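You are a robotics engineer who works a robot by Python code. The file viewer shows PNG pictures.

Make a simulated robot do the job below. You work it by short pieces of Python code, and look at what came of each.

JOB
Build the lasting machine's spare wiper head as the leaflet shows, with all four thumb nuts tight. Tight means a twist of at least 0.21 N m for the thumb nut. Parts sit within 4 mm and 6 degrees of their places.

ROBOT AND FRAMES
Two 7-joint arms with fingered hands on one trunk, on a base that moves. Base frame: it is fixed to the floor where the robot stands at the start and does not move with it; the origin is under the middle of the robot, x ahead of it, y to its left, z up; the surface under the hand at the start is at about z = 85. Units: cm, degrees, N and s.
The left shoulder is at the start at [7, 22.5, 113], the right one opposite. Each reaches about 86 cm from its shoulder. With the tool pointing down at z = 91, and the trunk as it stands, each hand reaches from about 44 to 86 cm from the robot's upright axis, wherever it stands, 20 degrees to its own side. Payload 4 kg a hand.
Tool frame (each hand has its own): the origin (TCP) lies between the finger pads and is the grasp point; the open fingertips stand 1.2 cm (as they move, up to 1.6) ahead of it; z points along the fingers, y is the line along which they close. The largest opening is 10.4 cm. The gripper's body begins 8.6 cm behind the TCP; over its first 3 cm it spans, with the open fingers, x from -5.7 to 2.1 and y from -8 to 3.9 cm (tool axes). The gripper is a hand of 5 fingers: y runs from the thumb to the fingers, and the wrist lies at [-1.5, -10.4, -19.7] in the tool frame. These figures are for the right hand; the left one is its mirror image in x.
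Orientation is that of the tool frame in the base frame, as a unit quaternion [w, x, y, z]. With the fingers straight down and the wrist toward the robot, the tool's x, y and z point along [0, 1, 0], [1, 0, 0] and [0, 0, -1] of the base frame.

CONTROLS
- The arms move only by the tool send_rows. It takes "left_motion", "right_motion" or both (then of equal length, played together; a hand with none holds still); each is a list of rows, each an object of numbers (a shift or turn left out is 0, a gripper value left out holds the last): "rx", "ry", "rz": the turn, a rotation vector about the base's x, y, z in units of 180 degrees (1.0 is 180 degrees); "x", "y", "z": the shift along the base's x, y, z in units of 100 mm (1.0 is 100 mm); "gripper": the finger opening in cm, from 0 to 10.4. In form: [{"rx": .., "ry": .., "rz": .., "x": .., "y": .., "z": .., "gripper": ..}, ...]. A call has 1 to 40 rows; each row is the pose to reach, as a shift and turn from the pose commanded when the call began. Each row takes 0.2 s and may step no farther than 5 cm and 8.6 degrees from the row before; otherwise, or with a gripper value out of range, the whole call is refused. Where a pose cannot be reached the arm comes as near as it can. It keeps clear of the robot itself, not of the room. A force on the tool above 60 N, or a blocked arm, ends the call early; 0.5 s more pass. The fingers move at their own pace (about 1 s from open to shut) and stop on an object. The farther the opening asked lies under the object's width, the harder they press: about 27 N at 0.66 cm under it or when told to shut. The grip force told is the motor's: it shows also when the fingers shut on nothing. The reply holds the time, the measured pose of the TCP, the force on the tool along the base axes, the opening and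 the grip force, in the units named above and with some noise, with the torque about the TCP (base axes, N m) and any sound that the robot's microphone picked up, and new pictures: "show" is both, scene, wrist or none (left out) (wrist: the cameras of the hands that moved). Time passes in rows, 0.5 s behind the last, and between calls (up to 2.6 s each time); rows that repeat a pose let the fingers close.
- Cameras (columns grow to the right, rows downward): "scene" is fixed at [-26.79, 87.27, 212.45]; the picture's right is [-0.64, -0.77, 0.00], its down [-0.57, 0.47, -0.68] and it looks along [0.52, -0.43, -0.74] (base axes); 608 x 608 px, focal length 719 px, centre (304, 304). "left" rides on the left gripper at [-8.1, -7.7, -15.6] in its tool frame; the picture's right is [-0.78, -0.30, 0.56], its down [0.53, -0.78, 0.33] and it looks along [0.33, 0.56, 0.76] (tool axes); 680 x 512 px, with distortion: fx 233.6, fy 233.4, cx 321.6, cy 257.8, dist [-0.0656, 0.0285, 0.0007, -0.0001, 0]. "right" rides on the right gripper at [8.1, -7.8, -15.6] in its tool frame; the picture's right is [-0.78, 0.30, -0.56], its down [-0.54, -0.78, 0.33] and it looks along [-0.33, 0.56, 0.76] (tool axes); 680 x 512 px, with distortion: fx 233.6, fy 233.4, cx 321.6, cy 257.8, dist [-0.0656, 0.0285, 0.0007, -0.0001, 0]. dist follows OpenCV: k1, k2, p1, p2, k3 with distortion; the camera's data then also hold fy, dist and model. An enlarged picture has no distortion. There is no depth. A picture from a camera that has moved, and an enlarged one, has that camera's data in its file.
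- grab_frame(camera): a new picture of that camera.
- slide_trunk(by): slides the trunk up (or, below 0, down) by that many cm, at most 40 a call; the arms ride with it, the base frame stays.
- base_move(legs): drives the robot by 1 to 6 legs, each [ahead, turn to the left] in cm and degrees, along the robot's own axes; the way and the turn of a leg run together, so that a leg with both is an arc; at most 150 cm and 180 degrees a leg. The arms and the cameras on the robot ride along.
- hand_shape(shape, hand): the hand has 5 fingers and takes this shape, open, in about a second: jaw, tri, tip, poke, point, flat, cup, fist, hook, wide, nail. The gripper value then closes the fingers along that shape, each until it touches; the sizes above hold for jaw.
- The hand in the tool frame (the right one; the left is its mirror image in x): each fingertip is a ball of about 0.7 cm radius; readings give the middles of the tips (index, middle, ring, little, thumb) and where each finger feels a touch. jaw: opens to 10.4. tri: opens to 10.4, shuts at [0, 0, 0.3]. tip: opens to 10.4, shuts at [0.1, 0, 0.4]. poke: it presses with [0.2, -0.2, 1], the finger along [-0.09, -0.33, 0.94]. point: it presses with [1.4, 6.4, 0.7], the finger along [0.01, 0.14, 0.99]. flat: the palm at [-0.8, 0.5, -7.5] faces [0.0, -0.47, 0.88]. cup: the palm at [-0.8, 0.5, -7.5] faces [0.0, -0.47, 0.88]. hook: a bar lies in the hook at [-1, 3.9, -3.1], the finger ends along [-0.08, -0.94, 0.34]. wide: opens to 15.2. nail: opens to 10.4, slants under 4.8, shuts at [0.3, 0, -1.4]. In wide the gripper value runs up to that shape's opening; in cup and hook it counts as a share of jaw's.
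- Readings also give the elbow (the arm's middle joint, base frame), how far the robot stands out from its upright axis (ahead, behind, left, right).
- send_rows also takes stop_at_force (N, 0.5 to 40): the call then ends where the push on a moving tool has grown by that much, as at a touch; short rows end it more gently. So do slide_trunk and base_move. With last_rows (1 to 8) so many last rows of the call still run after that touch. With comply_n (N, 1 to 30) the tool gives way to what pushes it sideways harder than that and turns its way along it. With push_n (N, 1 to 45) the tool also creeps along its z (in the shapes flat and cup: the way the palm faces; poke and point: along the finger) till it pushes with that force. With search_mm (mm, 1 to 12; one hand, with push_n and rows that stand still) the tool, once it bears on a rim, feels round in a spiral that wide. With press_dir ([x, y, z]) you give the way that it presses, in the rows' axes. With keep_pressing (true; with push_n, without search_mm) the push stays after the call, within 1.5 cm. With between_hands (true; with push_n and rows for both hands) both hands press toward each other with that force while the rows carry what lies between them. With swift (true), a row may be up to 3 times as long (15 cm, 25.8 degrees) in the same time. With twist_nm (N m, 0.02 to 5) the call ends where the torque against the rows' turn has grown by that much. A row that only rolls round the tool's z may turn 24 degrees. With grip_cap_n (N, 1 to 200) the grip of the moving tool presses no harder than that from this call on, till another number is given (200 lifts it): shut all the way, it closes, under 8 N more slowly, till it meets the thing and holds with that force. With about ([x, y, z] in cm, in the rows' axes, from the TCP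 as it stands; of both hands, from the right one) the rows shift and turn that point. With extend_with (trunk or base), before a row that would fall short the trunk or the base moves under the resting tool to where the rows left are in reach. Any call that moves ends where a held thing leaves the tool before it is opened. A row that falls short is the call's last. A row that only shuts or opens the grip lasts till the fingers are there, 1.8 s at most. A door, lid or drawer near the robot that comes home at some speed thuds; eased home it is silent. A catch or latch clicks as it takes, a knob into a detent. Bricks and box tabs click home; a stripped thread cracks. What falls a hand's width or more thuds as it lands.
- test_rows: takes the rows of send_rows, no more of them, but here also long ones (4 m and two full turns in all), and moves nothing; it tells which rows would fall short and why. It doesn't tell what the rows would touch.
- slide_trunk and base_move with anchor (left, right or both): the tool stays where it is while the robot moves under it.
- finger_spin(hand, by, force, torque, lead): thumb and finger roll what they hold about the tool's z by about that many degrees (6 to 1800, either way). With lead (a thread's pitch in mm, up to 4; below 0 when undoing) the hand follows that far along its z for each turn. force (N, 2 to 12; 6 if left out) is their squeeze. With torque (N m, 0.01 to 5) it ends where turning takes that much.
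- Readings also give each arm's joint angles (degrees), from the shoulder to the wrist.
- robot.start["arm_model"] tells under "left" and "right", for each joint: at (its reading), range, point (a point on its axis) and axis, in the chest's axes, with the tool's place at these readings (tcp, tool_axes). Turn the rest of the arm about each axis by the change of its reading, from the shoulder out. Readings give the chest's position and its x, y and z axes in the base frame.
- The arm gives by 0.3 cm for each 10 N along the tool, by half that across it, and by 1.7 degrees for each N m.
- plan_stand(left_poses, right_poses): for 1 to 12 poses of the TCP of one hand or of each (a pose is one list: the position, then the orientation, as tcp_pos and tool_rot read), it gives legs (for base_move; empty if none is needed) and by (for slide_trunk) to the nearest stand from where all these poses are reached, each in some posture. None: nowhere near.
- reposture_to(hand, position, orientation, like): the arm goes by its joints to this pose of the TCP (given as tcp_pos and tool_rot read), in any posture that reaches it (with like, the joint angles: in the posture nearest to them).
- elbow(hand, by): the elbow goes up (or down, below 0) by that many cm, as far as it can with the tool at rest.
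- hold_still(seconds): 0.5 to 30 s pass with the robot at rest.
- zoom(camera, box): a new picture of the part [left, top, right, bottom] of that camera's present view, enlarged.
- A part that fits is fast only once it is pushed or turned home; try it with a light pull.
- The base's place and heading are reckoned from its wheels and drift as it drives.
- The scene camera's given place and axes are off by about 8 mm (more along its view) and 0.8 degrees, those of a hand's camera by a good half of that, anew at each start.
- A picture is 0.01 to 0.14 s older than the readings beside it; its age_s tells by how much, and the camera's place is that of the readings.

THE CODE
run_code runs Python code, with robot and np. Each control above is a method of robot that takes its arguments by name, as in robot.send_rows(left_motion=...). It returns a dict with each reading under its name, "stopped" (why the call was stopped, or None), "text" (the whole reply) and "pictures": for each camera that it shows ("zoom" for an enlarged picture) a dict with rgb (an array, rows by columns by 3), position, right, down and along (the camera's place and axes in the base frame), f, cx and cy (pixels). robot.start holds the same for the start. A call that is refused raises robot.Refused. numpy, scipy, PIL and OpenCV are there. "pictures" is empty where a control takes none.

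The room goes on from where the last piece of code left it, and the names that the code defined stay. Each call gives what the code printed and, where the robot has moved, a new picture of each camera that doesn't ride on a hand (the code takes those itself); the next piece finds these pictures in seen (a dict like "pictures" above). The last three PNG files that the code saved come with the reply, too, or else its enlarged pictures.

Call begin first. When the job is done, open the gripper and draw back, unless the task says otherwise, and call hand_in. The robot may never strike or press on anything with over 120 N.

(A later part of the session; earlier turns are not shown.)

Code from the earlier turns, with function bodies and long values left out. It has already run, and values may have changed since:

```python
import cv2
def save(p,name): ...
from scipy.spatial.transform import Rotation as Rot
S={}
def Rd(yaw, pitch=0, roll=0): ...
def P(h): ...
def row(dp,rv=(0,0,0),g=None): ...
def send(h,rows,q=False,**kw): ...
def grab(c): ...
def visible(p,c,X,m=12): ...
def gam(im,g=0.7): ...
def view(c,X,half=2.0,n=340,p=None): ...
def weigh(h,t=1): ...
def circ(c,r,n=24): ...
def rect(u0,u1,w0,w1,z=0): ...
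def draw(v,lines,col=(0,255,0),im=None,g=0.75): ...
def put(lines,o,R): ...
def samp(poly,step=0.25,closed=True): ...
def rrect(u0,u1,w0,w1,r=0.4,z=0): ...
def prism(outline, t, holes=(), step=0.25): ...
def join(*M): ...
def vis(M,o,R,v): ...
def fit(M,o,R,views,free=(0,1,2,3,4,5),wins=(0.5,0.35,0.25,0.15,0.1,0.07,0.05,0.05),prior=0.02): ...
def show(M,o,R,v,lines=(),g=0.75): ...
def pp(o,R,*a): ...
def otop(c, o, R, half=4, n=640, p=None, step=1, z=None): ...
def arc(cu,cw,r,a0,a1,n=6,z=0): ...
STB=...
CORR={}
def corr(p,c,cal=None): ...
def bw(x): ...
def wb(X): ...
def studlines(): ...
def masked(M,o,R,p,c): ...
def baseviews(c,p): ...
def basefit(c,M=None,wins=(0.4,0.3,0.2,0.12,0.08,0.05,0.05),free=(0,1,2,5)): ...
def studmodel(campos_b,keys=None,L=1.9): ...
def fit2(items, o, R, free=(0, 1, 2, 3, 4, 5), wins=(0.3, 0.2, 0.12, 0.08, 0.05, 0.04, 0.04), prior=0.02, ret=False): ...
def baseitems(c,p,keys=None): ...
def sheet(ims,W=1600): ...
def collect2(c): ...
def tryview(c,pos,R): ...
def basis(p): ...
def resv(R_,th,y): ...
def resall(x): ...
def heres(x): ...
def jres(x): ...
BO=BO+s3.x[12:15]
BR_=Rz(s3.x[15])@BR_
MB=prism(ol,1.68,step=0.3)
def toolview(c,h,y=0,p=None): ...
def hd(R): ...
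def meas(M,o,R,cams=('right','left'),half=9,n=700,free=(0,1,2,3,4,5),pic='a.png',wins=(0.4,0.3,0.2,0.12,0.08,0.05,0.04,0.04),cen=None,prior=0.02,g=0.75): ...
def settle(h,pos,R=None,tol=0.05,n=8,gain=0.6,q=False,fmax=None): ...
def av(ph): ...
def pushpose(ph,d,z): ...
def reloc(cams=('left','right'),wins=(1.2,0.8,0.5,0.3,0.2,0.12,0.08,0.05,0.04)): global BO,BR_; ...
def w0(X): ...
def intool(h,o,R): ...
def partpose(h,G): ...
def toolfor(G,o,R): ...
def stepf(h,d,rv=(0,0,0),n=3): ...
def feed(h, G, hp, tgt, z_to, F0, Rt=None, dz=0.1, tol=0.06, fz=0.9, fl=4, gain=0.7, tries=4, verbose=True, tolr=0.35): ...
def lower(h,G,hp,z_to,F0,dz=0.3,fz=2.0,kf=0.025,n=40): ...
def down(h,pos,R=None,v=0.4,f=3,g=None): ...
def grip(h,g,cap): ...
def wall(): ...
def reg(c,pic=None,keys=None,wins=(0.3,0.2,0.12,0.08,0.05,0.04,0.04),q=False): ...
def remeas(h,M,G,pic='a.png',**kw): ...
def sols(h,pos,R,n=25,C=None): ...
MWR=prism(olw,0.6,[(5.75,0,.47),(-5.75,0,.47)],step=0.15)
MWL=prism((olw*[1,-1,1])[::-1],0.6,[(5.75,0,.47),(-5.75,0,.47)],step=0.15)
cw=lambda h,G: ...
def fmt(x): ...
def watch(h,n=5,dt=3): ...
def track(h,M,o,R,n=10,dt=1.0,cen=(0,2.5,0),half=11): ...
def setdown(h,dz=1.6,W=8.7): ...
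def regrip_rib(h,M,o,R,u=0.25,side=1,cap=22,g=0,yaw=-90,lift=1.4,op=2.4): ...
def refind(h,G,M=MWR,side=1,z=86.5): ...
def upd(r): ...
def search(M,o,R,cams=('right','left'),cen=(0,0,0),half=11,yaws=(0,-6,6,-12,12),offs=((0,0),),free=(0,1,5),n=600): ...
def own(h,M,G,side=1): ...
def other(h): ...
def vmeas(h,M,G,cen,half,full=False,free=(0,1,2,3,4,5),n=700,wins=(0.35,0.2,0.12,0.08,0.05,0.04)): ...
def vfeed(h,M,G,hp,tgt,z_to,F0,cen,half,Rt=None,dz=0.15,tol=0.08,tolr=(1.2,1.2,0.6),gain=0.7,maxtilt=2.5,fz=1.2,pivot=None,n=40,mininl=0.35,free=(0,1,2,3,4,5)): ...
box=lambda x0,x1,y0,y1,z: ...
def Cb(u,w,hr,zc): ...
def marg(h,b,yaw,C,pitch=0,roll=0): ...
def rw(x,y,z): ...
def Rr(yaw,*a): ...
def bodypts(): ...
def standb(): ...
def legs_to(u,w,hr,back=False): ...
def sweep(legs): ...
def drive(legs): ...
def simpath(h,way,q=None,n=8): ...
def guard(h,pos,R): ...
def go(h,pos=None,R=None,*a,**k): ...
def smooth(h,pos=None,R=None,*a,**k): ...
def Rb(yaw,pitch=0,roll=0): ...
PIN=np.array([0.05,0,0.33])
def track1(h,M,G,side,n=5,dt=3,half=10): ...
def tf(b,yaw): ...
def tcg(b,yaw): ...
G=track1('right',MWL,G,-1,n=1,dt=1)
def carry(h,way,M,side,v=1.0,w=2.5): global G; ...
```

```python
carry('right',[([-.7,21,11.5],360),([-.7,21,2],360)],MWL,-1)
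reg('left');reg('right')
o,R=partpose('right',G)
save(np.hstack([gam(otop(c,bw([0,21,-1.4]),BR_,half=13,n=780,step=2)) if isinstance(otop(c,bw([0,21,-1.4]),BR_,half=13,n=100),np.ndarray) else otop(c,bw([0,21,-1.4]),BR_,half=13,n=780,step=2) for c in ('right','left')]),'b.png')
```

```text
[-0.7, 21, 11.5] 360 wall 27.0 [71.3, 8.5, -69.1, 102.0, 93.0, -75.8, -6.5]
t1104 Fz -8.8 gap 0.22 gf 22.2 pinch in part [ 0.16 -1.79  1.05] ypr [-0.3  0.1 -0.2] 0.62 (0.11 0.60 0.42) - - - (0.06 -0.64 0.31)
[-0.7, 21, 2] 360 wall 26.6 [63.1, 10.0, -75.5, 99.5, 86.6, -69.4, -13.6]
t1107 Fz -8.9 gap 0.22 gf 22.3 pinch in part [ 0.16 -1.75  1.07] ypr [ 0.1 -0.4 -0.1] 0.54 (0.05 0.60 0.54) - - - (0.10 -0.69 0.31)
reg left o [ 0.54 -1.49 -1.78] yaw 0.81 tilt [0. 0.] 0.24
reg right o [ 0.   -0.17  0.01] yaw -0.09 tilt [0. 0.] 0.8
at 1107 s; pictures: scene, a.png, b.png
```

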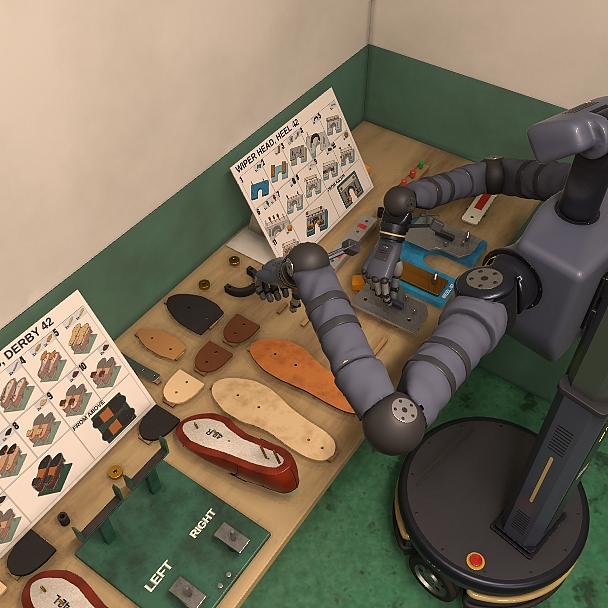

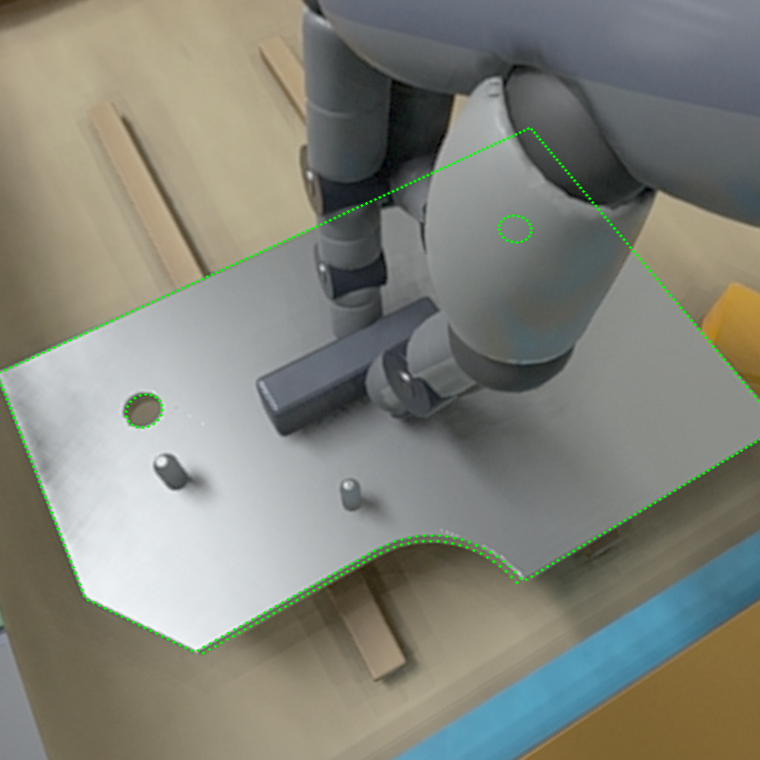

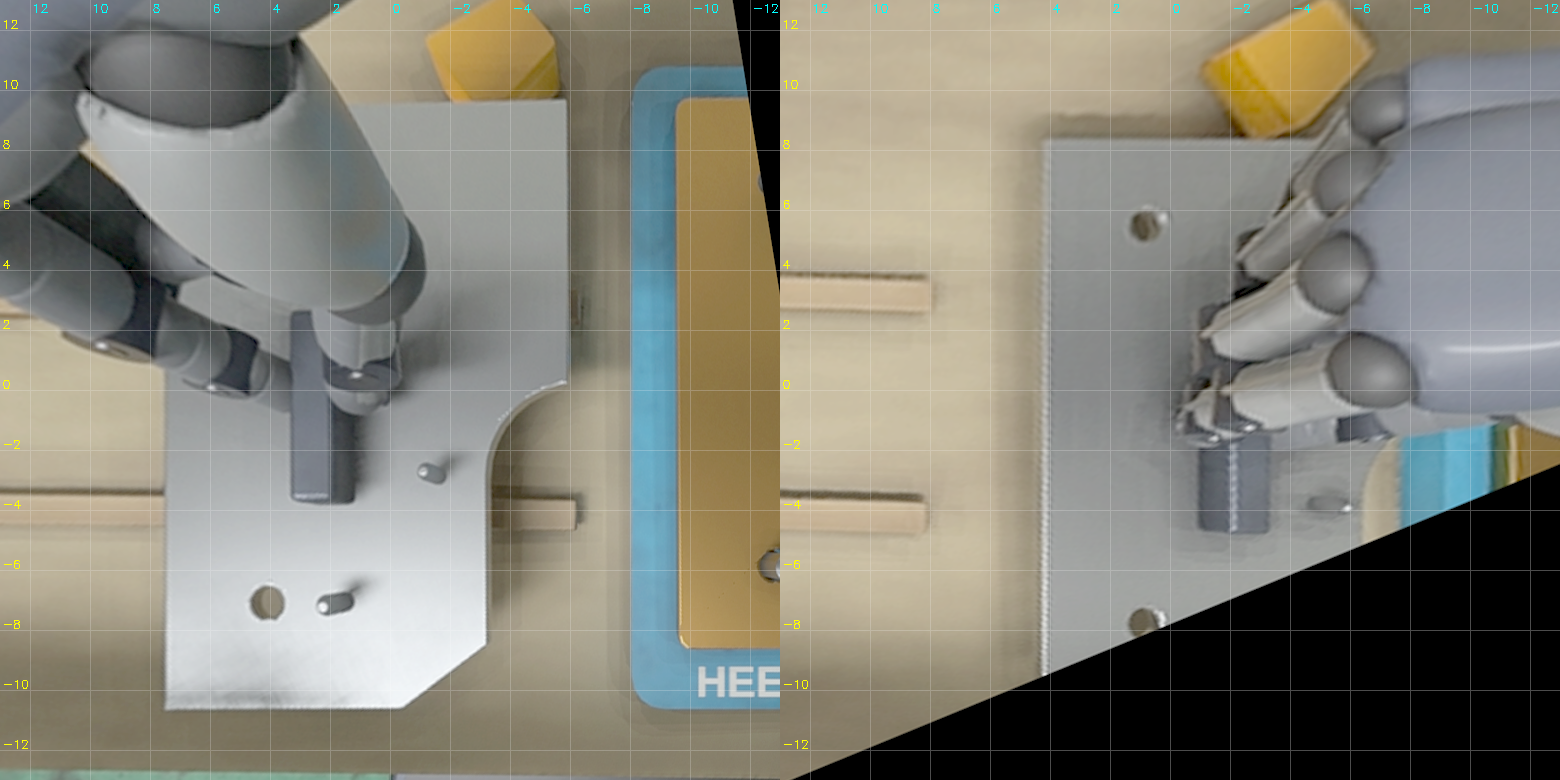

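```python
CORR.clear() if hasattr(CORR,'clear') else None
smooth('right',P('right')+[0,0,-1.8],v=.6)
setdown('right',dz=1.8,W=8.7)
o,R=partpose('right',G);print(wb(o))
```

```text
R t1109 p [47.07  0.52 88.75] yaw 104.9 z [-0.224 -0.049 -0.973] F [0.5, 0.6, -8.0] T [0.01, -0.02, -0.02] gap 0.22 gf 22.0 stop: None
set down 5 [ 0.38 -0.98 -1.36]
[-0.91983495 23.08625744 -0.60600123]
at 1113 s; pictures: scene
```

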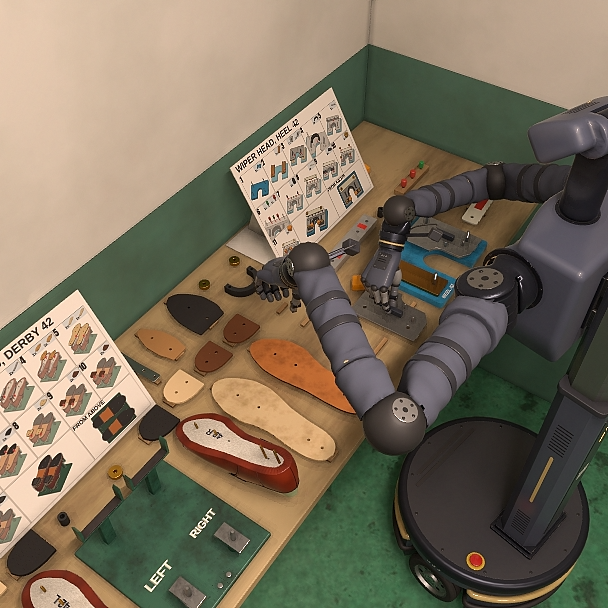

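```python
send('right',[row([0,0,0],g=2.4)]*3,q=True)
go('right',P('right')+[0,0,14],fine=False)
v=view('right',o+R@[0,-2.3,0],11,760); oWL,RWL,inl=fit2([(MWL,v)],o,R,wins=(0.5,0.3,0.2,.1,.06,.05)); print(wb(oWL),Rot.from_matrix(BR_.T@RWL).as_euler('ZYX',degrees=True).round(1),inl)
save(show(MWL,oWL,RWL,v),'a.png')
for way in ([(bw([12,-2,17]),Rb(30)),(bw([18,-16,16]),Rb(0))],[(bw([12,-2,17]),Rb(30)),(bw([22,-18,14]),Rb(-20))]):
    print(simpath('right',way))
```

```text
R t1118 p [ 46.98   0.53 101.47] yaw 104.9 z [-0.222 -0.049 -0.974] F [-0.2, 0.8, -0.6] T [0.03, -0.02, 0.01] gap 2.43 gf 0.1 stop: None
[-0.89594389 23.15456479 -0.55517112] [ 0.5  0.9 -0.3] 0.6957494407158836
[(np.float64(11.7), np.float64(0.0), 30, 109, array([ 77.,  39., -63., 113.,  70., -79.,  28.])), (np.float64(9.0), np.float64(0.0), 32, 113, array([ 76.,  47., -63., 102.,  61., -80.,  39.]))]
[(np.float64(11.7), np.float64(0.0), 30, 109, array([ 77.,  39., -63., 113.,  70., -79.,  28.])), (np.float64(10.7), np.float64(0.0), 30, 113, array([ 77.,  40., -66.,  93.,  50., -85.,  55.]))]
at 1118 s; pictures: scene, a.png
```

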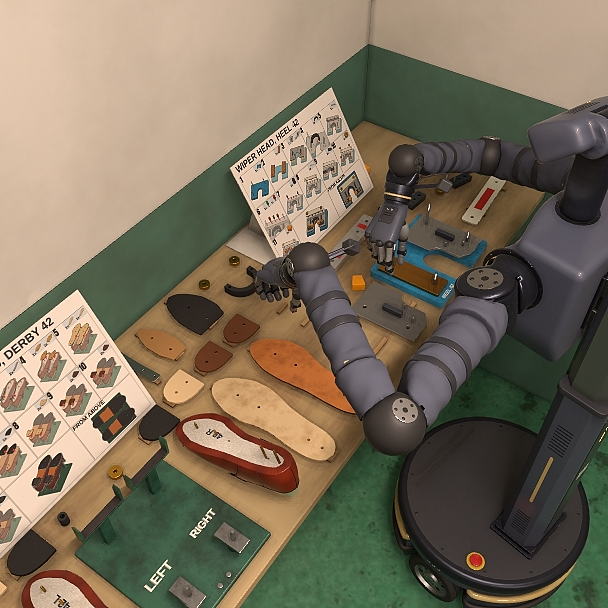

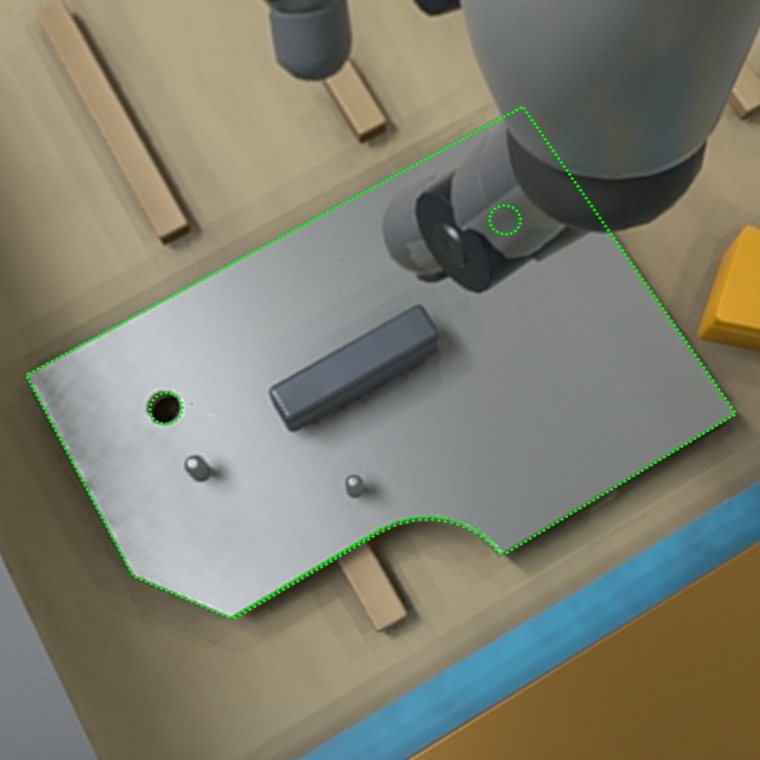

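```python
for stand in [(-46,34,-35,115),(-46,28,-25,115),(-48,22,-20,115),(-44,28,-30,115),(-46,28,-25,110),(-46,28,-25,120)]:
    C=Cb(*stand)
    print(stand,'WL',[marg('left',b,-90,C) for b in([-.6,21,1],[-.6,21,12],[.25,6.7,12],[.25,6.7,2.2])],'camR',[marg('right',b,y,C) for b,y in(([5,-12,12],20),([5,-12,12],60))],
      'band L',[marg('left',[34,33,0],y,C) for y in(-90,-45,0,45,90)],[marg('left',[2,0,3],y,C) for y in(-135,-90,-45,0,45,90)],'bar',[marg(h,b,0,C) for h in('left','right') for b in([19.5,7,0],[5.75,0,11],[5.75,0,2.5])])
```

```text
(-46, 34, -35, 115) WL [' 20 ', ' 19 ', ' 40 ', ' 41 '] camR [' 46 ', ' 16 '] band L [' 19 ', ' 63 ', ' 48 ', ' 24 ', '  - '] [' 38 ', ' 47 ', ' 38 ', ' 19 ', '  7 ', '  - '] bar [' 30 ', ' 20 ', ' 20 ', '  7 ', ' 42 ', ' 42 ']
(-46, 28, -25, 115) WL [' 22 ', ' 21 ', ' 40 ', ' 41 '] camR [' 48 ', ' 31 '] band L ['  - ', ' 53 ', ' 51 ', ' 27 ', '  - '] [' 33 ', ' 43 ', ' 39 ', ' 20 ', '  9 ', '  - '] bar [' 32 ', ' 22 ', ' 22 ', ' 23 ', ' 43 ', ' 46 ']
(-48, 22, -20, 115) WL [' 26 ', ' 25 ', ' 40 ', ' 41 '] camR [' 48 ', ' 36 '] band L ['  - ', ' 35 ', ' 54 ', ' 34 ', '  - '] [' 33 ', ' 45 ', ' 42 ', ' 21 ', ' 11 ', '  0 '] bar [' 35 ', ' 24 ', ' 23 ', ' 21 ', ' 41 ', ' 44 ']
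(-44, 28, -30, 115) WL [' 14 ', ' 13 ', ' 32 ', ' 32 '] camR [' 48 ', ' 31 '] band L [' 29 ', ' 63 ', ' 49 ', ' 24 ', ' 11 '] [' 39 ', ' 47 ', ' 37 ', ' 18 ', ' 11 ', '  0 '] bar [' 28 ', ' 21 ', ' 20 ', ' 18 ', ' 44 ', ' 46 ']
(-46, 28, -25, 110) WL [' 21 ', ' 23 ', ' 42 ', ' 40 '] camR [' 44 ', ' 28 '] band L ['  - ', ' 55 ', ' 46 ', ' 24 ', '  - '] [' 33 ', ' 43 ', ' 39 ', ' 21 ', '  9 ', '  - '] bar [' 30 ', ' 22 ', ' 22 ', ' 23 ', ' 41 ', ' 45 ']
(-46, 28, -25, 120) WL [' 25 ', ' 20 ', ' 40 ', ' 43 '] camR [' 52 ', ' 35 '] band L ['  - ', ' 49 ', ' 55 ', ' 32 ', '  - '] [' 32 ', ' 42 ', ' 39 ', ' 19 ', '  8 ', '  - '] bar [' 35 ', ' 22 ', ' 22 ', ' 21 ', ' 45 ', ' 48 ']
at 1118 s; pictures: none, as the robot has not moved
```

```python
go('right',bw([6,8,21]),Rb(30),fine=False)
legs=legs_to(-47,27,-25,back=True);print(legs);sweep(legs)
```

```text
R t1120 p [ 57.44 -10.37 108.19] yaw 46.3 z [-0.     0.004 -1.   ] F [0.2, -0.1, 0.1] T [0.02, -0.02, -0.02] gap 2.43 gf 0.1 stop: None
[[0, -39.15260551843215], [-15.760522377059987, 0], [0, 25.4889051351239]]
end [-47.  27. -25.] wall 8 leaflet 19 (to joint middles) lowest 111.0
at 1120 s; pictures: scene
```

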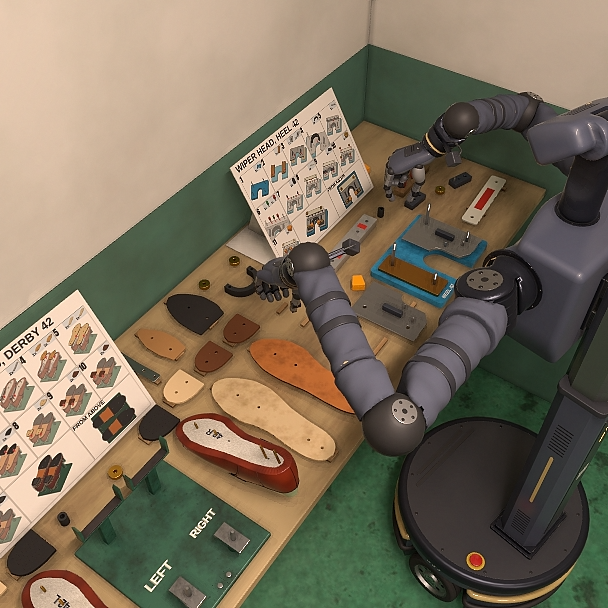

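```python
print(wall())
go('right',bw([6,16,21]),Rb(20),fine=False);print(wall())
legs=legs_to(-47.5,23,-22,back=True);print(legs);sweep(legs)
```

```text
(np.float64(17.3), np.float64(45.9))
R t1122 p [ 54.84  -2.84 108.2 ] yaw 36.8 z [ 0.004 -0.002 -1.   ] F [0.2, 0.9, 0.0] T [0.02, 0.01, 0.0] gap 2.43 gf 0.0 stop: None
(np.float64(26.0), np.float64(55.5))
[[0, -26.44150379153848], [-13.319054960397002, 0], [0, 15.777803408230284]]
end [-47.5  23.  -22. ] wall 14 leaflet 20 (to joint middles) lowest 111.0
at 1122 s; pictures: scene
```

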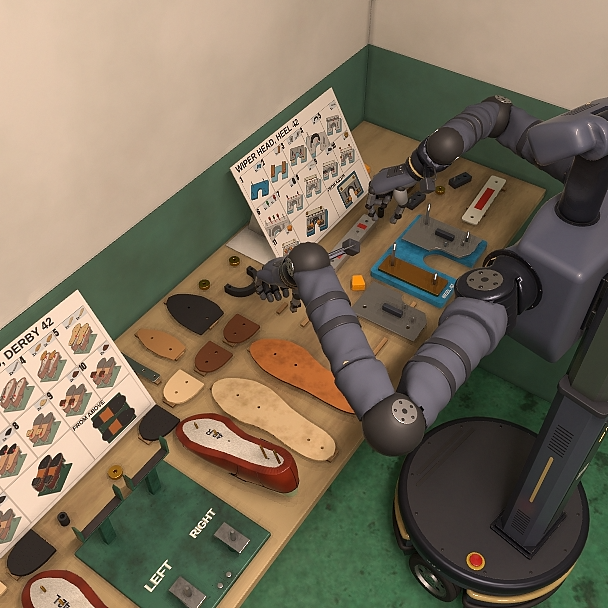

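```python
oWLb=wb(oWL);RWLb=BR_.T@RWL
drive(legs)
go('right',bw([6,-10,17]),Rb(20),fine=False)
go('left',bw([4,24,16]),Rb(-50),fine=False)
reloc()
print(standb(),wall())
save(np.hstack([gam(grab('left')['rgb']),gam(grab('right')['rgb'])]),'a.png')
```

```text
[-46.8  23.7 -22.1] None
R t1128 p [ 62.22 -27.66 104.13] yaw 36.4 z [-0.002  0.001 -1.   ] F [0.7, -0.4, -1.5] T [-0.01, 0.0, 0.01] gap 2.43 gf 0.1 stop: None
L t1131 p [ 51.01   4.02 103.17] yaw -33.5 z [-0.003  0.001 -1.   ] F [0.3, -0.3, -1.5] T [0.03, -0.02, -0.05] gap 2.44 gf 0.0 stop: None
reloc left o [-0.1  -0.15 -0.03] yaw -0.55 tilt [0. 0.] 0.77 8
reloc right o [ 0.08 -0.07  0.07] yaw -0.51 tilt [0. 0.] 0.73 7
BO [ 53.77 -19.88  87.16] 15.91
[-47.02578607  23.41494978 -21.60826353] (np.float64(17.4), np.float64(29.6))
at 1131 s; pictures: scene, a.png
```

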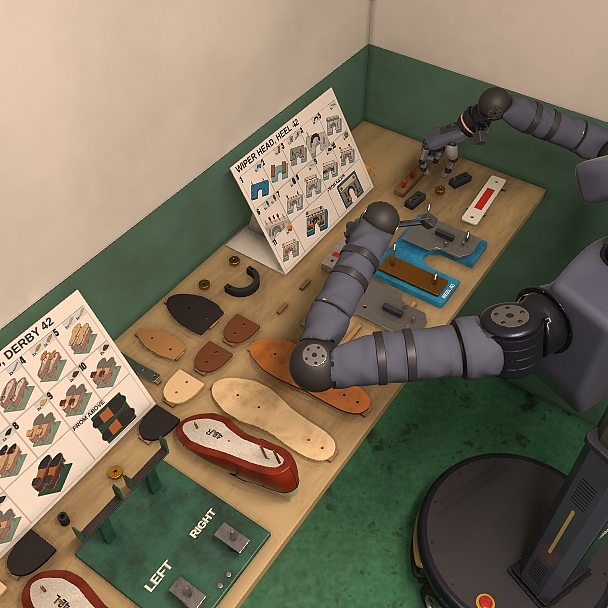

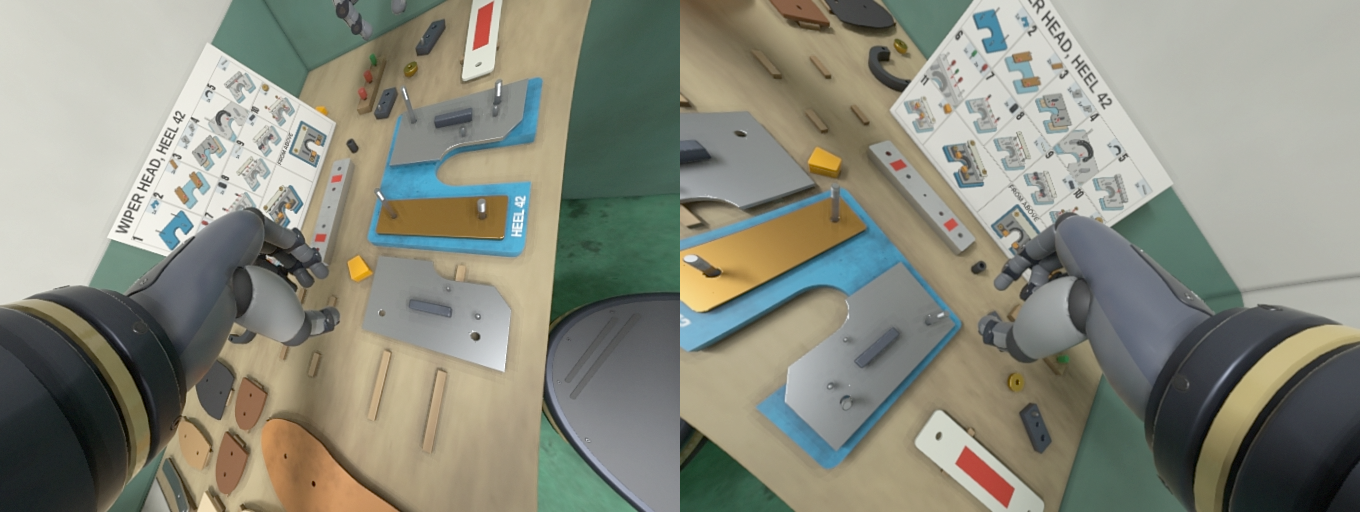

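```python
upd(robot.hand_shape(shape='tip',hand='left'))
o,R=bw(oWLb),BR_@RWLb
go('left',o+R@[.25,-2.05,6],Rd(hd(R)-90),g=2.4,fine=False)
o,R,dz=regrip_rib('left',MWL,o,R,u=0.25,side=-1,cap=22,g=0,yaw=-90,lift=1.2)
G=intool('left',o+[0,0,dz],R)
G=track1('left',MWL,G,-1,n=3,dt=2)
```

```text
L t1134 p [47.39  0.39 92.54] yaw -73.7 z [ 0.005 -0.005 -1.   ] F [0.5, 0.9, -0.4] T [-0.01, -0.02, -0.01] gap 2.27 gf 0.1 stop: None
o [-1.09 23.37 -0.58] yaw 0.41 tilt [0.92 0.32] 0.7716535433070866
L t1137 p [47.23  0.54 88.96] yaw -73.6 z [-0.002  0.002 -1.   ] F [0.3, 0.5, 0.6] T [0.01, -0.02, 0.0] gap 2.43 gf 0.1 stop: None
down [-0.14 -0.01  0.98] (-0.28 2.01 1.18) - - - -
shut [-0.12 -0.08  1.06] 21.7 [ 0.3 -1.4  2.3] (-0.07 0.68 0.47) - - - (-0.05 -0.58 0.17)
t1147 Fz -8.5 gap 0.5 gf 21.9 pinch in part [ 0.36 -1.9   1.28] ypr [ 0.7 -3.7 -4.3] 0.57 (-0.11 0.47 0.39) - - - (0.08 -0.73 0.35)
t1149 Fz -8.6 gap 0.5 gf 22.2 pinch in part [ 0.36 -1.9   1.26] ypr [ 0.7 -3.9 -4.1] 0.58 (-0.08 0.47 0.38) - - - (0.02 -0.62 0.33)
t1151 Fz -8.7 gap 0.5 gf 21.7 pinch in part [ 0.35 -1.9   1.25] ypr [ 0.7 -3.6 -4.3] 0.57 (-0.16 0.53 0.44) - - - (-0.09 -0.70 0.27)
at 1151 s; pictures: scene, a.png
```

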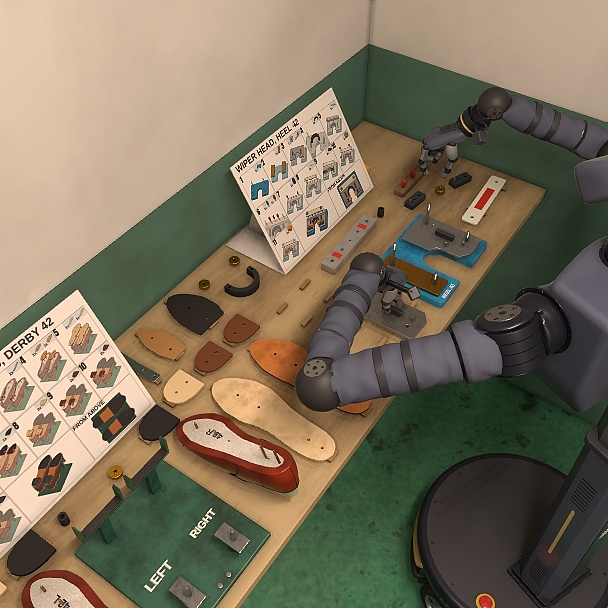

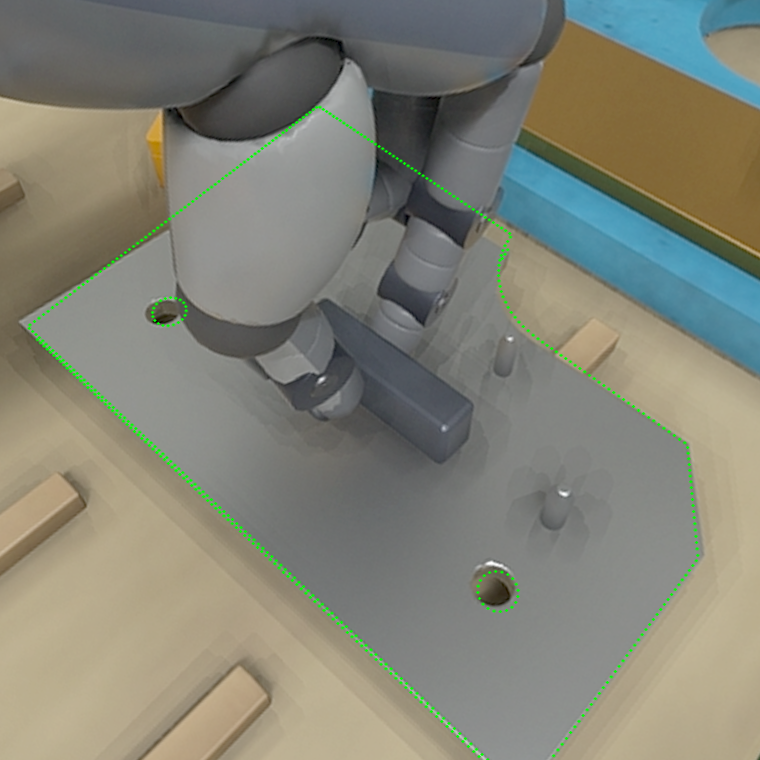

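```python
G=intool('left',o+[0,0,dz],R)
G=remeas('left',MWL,G,cen=partpose('left',G)[0]+BR_@[0,-2.5,0],half=11,wins=(0.5,0.3,0.2,0.12,0.08,0.05,0.04))
print('pinch',(G[1].T@(PIN-G[0])).round(2))
```

```text
reg right o [-0.03 -0.09 -0.03] yaw -0.12 tilt [0. 0.] 0.75
reg left o [-0.09 -0.1  -0.13] yaw 0.06 tilt [0. 0.] 0.65
o [-0.99 23.44 -0.08] yaw -0.64 tilt [ 0.68 -1.85] 0.42
G [-0.11 -2.03  1.07]
pinch [ 0.17 -2.01  0.8 ]
at 1151 s; pictures: a.png
```

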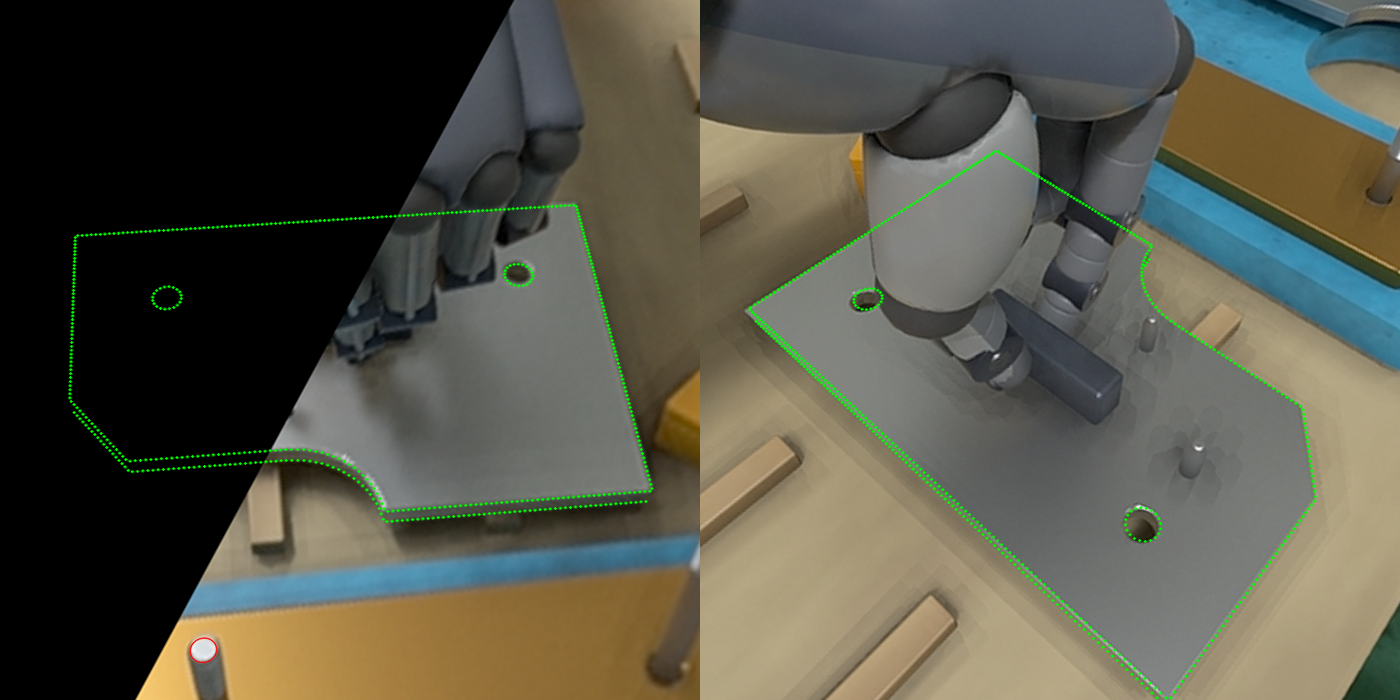

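```python
print(simpath('right',[(bw([7,-11,13]),Rb(45))]))
go('right',bw([7,-11,13]),Rb(45),fine=False);print(wall())
smooth('left',*toolfor(G,bw([-1,23.4,10.3]),BR_),v=.8,w=2,q=True);weigh('left',.5)
smooth('left',*toolfor(G,bw([0,8.75,10.3]),BR_),v=1,w=2,q=True)
F0=weigh('left')
G=remeas('left',MWL,G,cen=partpose('left',G)[0]+BR_@[0,-2.5,0],half=11);print('pinch',(G[1].T@(PIN-G[0])).round(2))
```

```text
[(np.float64(17.2), np.float64(0.0), 41, 112, array([ 77.,  32., -63.,  74.,  91., -74., -29.]))]
R t1152 p [ 63.71 -28.4  100.14] yaw 61.0 z [ 0.006  0.    -1.   ] F [-0.6, 0.4, -0.1] T [0.0, 0.02, 0.04] gap 2.43 gf 0.0 stop: None
(np.float64(18.9), np.float64(25.2))
mean F [0.45, -0.22, -8.91] T [0.04, -0.03, -0.01] gap 0.5 touch [[-0.05, 0.5, 0.34], None, None, None, [0.0, -0.73, 0.32]]
mean F [0.04, -0.09, -8.67] T [-0.02, 0.02, 0.02] gap 0.5 touch [[-0.19, 0.53, 0.39], None, None, None, [0.01, -0.75, 0.29]]
reg right o [-0.02 -0.15 -0.07] yaw 0.02 tilt [0. 0.] 0.53
reg left o [-0.02 -0.09  0.16] yaw 0.05 tilt [0. 0.] 0.43
o [ 0.    8.9  10.14] yaw 0.26 tilt [ 2.1 -2. ] 0.6
G [-0.03 -2.19  1.15]
pinch [ 0.07 -2.13  0.96]
at 1164 s; pictures: scene, a.png
```

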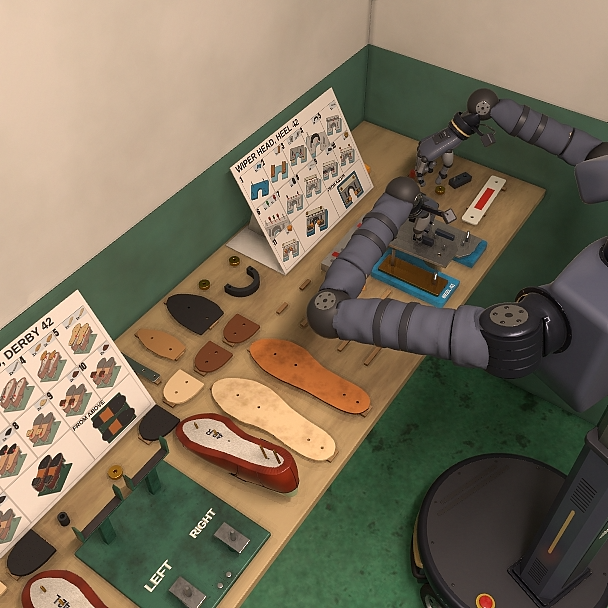

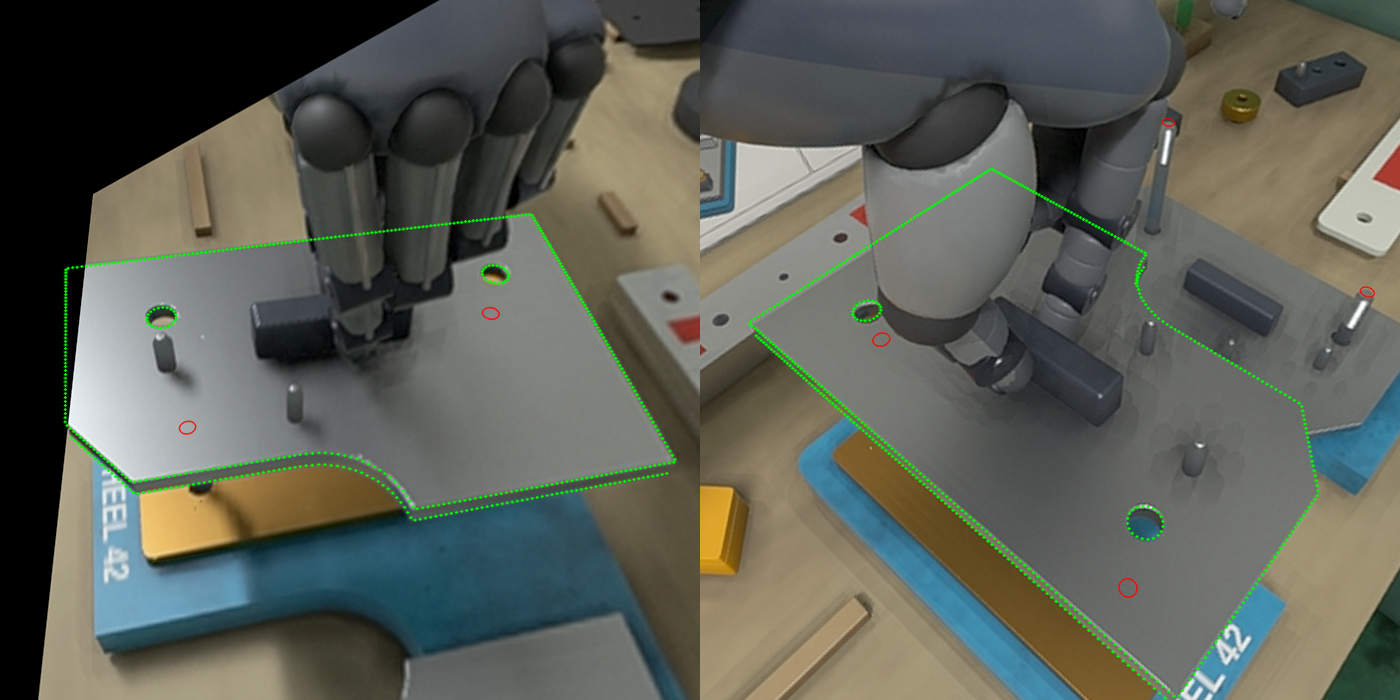

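```python
reg('left',pic='a.png');reg('right',pic='b.png')
```

```text
reg left o [-0.02 -0.09  0.16] yaw 0.05 tilt [0. 0.] 0.43
reg right o [-0.02 -0.15 -0.07] yaw 0.02 tilt [0. 0.] 0.52
at 1164 s; pictures: a.png, b.png
```

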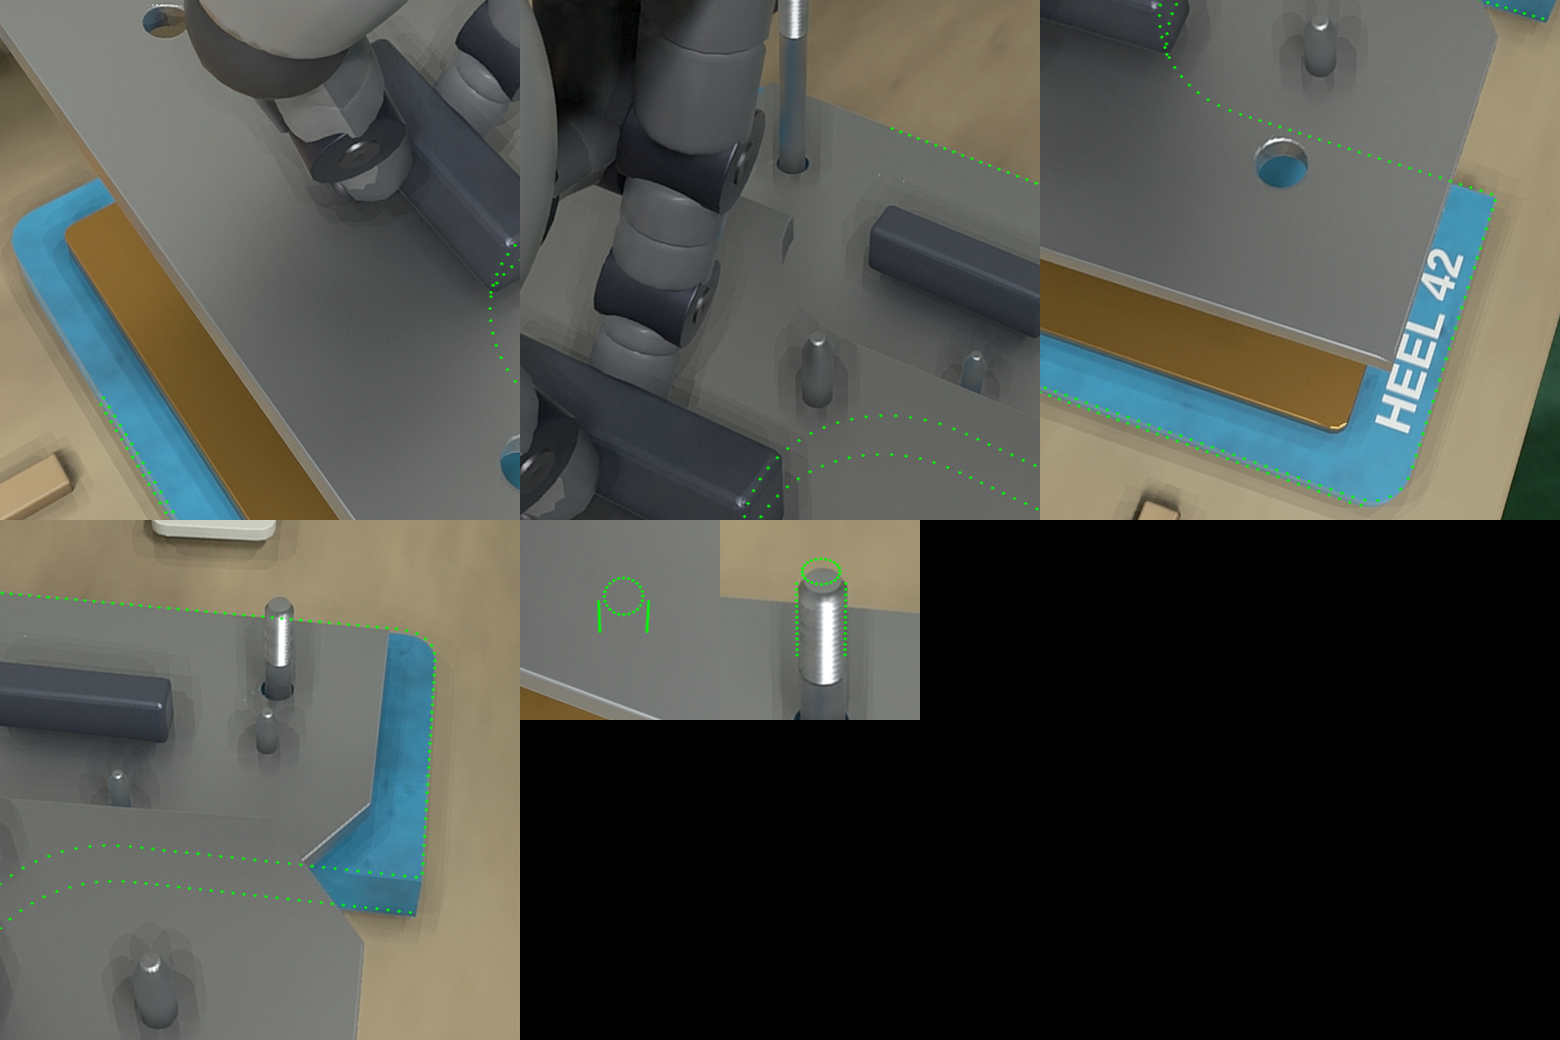

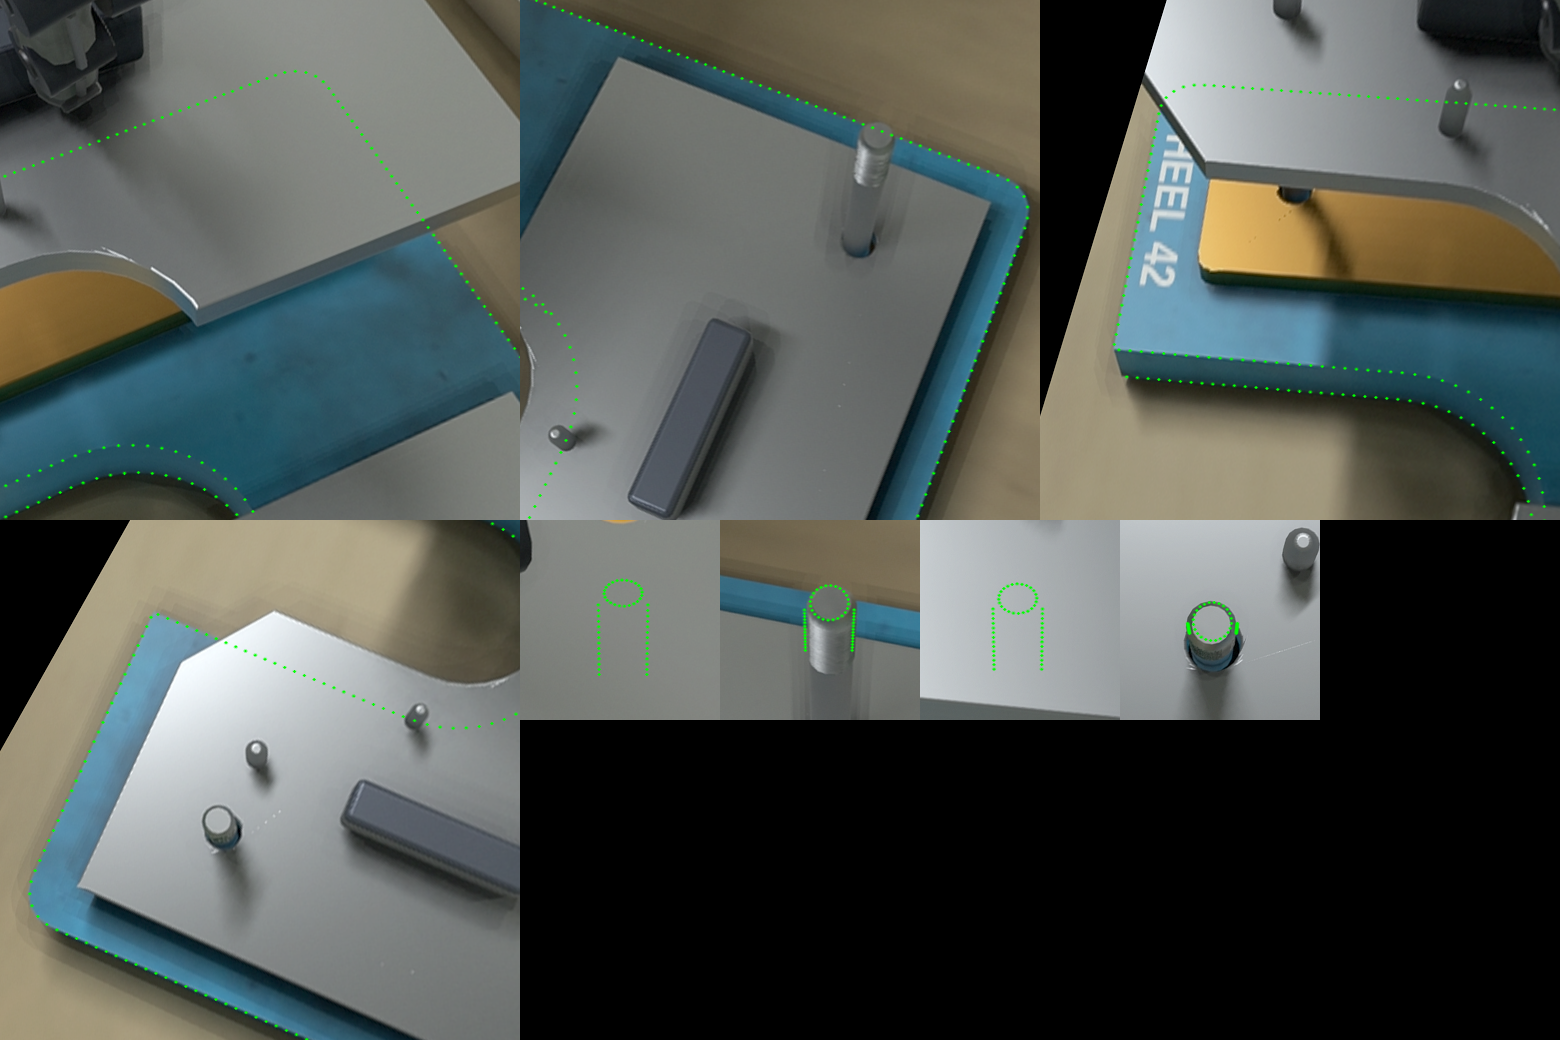

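```python
def topoutline(M):
    i=np.argmax(M[0][:,2]<M[0][0,2]-1e-6);return M[0][:i]
def occluded(X,C,occ):
    m=np.zeros(len(X),bool)
    for poly,o,R,zs in occ:
        x=(X-o)@R;c=(C-o)@R;cont=poly[:,:2].astype(np.float32)
        for z in zs:
            t=(z-x[:,2])/(c[2]-x[:,2]+1e-9);q=x+t[:,None]*(c-x)
            for i in np.where((t>0.002)&(t<1)&~m)[0]:
                if cv2.pointPolygonTest(cont,(float(q[i,0]),float(q[i,1])),True)>-0.25: m[i]=True
    return m
def xform(M,o,R): return (M[0]@R.T+o,M[1]@R.T,M[2]@R.T)
def sub(M,m): return tuple(x[m] for x in M)
PLACED=[]  # (name,model,o,R in base-plate frame,zs)
HELD={}
def occlist():
    occ=[(topoutline(M),bw(o),BR_@R,zs) for n,M,o,R,zs,use in PLACED]
    for h,(M,zs) in HELD.items(): occ.append((topoutline(M),*partpose(h,G),zs))
    return occ
def baseitems(c,p,keys=None):
    M=join(MB,*[xform(M,o,R) for n,M,o,R,zs,use in PLACED if use])
    M=masked(M,BO,BR_,p,c) if c!='scene' else M
    occ=occlist();M=sub(M,~occluded(BO+M[0]@BR_.T,p['position'],occ))
    it=[(M,v) for v in baseviews(c,p)]
    for k,s in STB.items():
        if (keys is None or k in keys) and visible(p,c,bw(s),8) and not occluded(np.array([bw(s),bw(s-[0,0,1])]),p['position'],occ).any():
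            it.append((studmodel(wb(p['position']),[k]),view(c,bw(s-[0,0,.8]),1.6,200,p)))
    return it
HELD['left']=(MWL,(0,-.6))
PLACED.append(['WR',MWR,np.array([0,-8.75,1.4]),np.eye(3),(0,),False])
reg('right')
v=view('right',bw([0,-6,1.4]),10,800);o,R,inl=fit2([(MWR,v)],bw([0,-8.75,1.4]),BR_,free=(0,1,5));pp(wb(o),BR_.T@R,inl)
PLACED[-1][2:4]=[wb(o),BR_.T@R];PLACED[-1][5]=True
reg('right');reg('left',pic='b.png')
G=remeas('left',MWL,G,cen=partpose('left',G)[0]+BR_@[0,-2.5,0],half=11);print('pinch',(G[1].T@(PIN-G[0])).round(2))
```

```text
reg right o [-0.02 -0.15 -0.06] yaw 0.02 tilt [0. 0.] 0.82
o [ 0.04 -8.79  1.4 ] yaw -0.53 tilt [0. 0.] 0.5984455958549223
reg right o [-0.02 -0.15 -0.07] yaw 0.01 tilt [0. 0.] 0.7
reg left o [-0.04 -0.11 -0.04] yaw 0.01 tilt [0. 0.] 0.89
reg right o [-0.02 -0.15 -0.07] yaw 0.01 tilt [0. 0.] 0.71
reg left o [-0.04 -0.11 -0.04] yaw 0.01 tilt [0. 0.] 0.89
o [ 0.01  8.88 10.16] yaw 0.27 tilt [ 2.22 -2.09] 0.62
G [-0.02 -2.17  1.13]
pinch [ 0.06 -2.11  0.94]
at 1164 s; pictures: b.png, a.png
```

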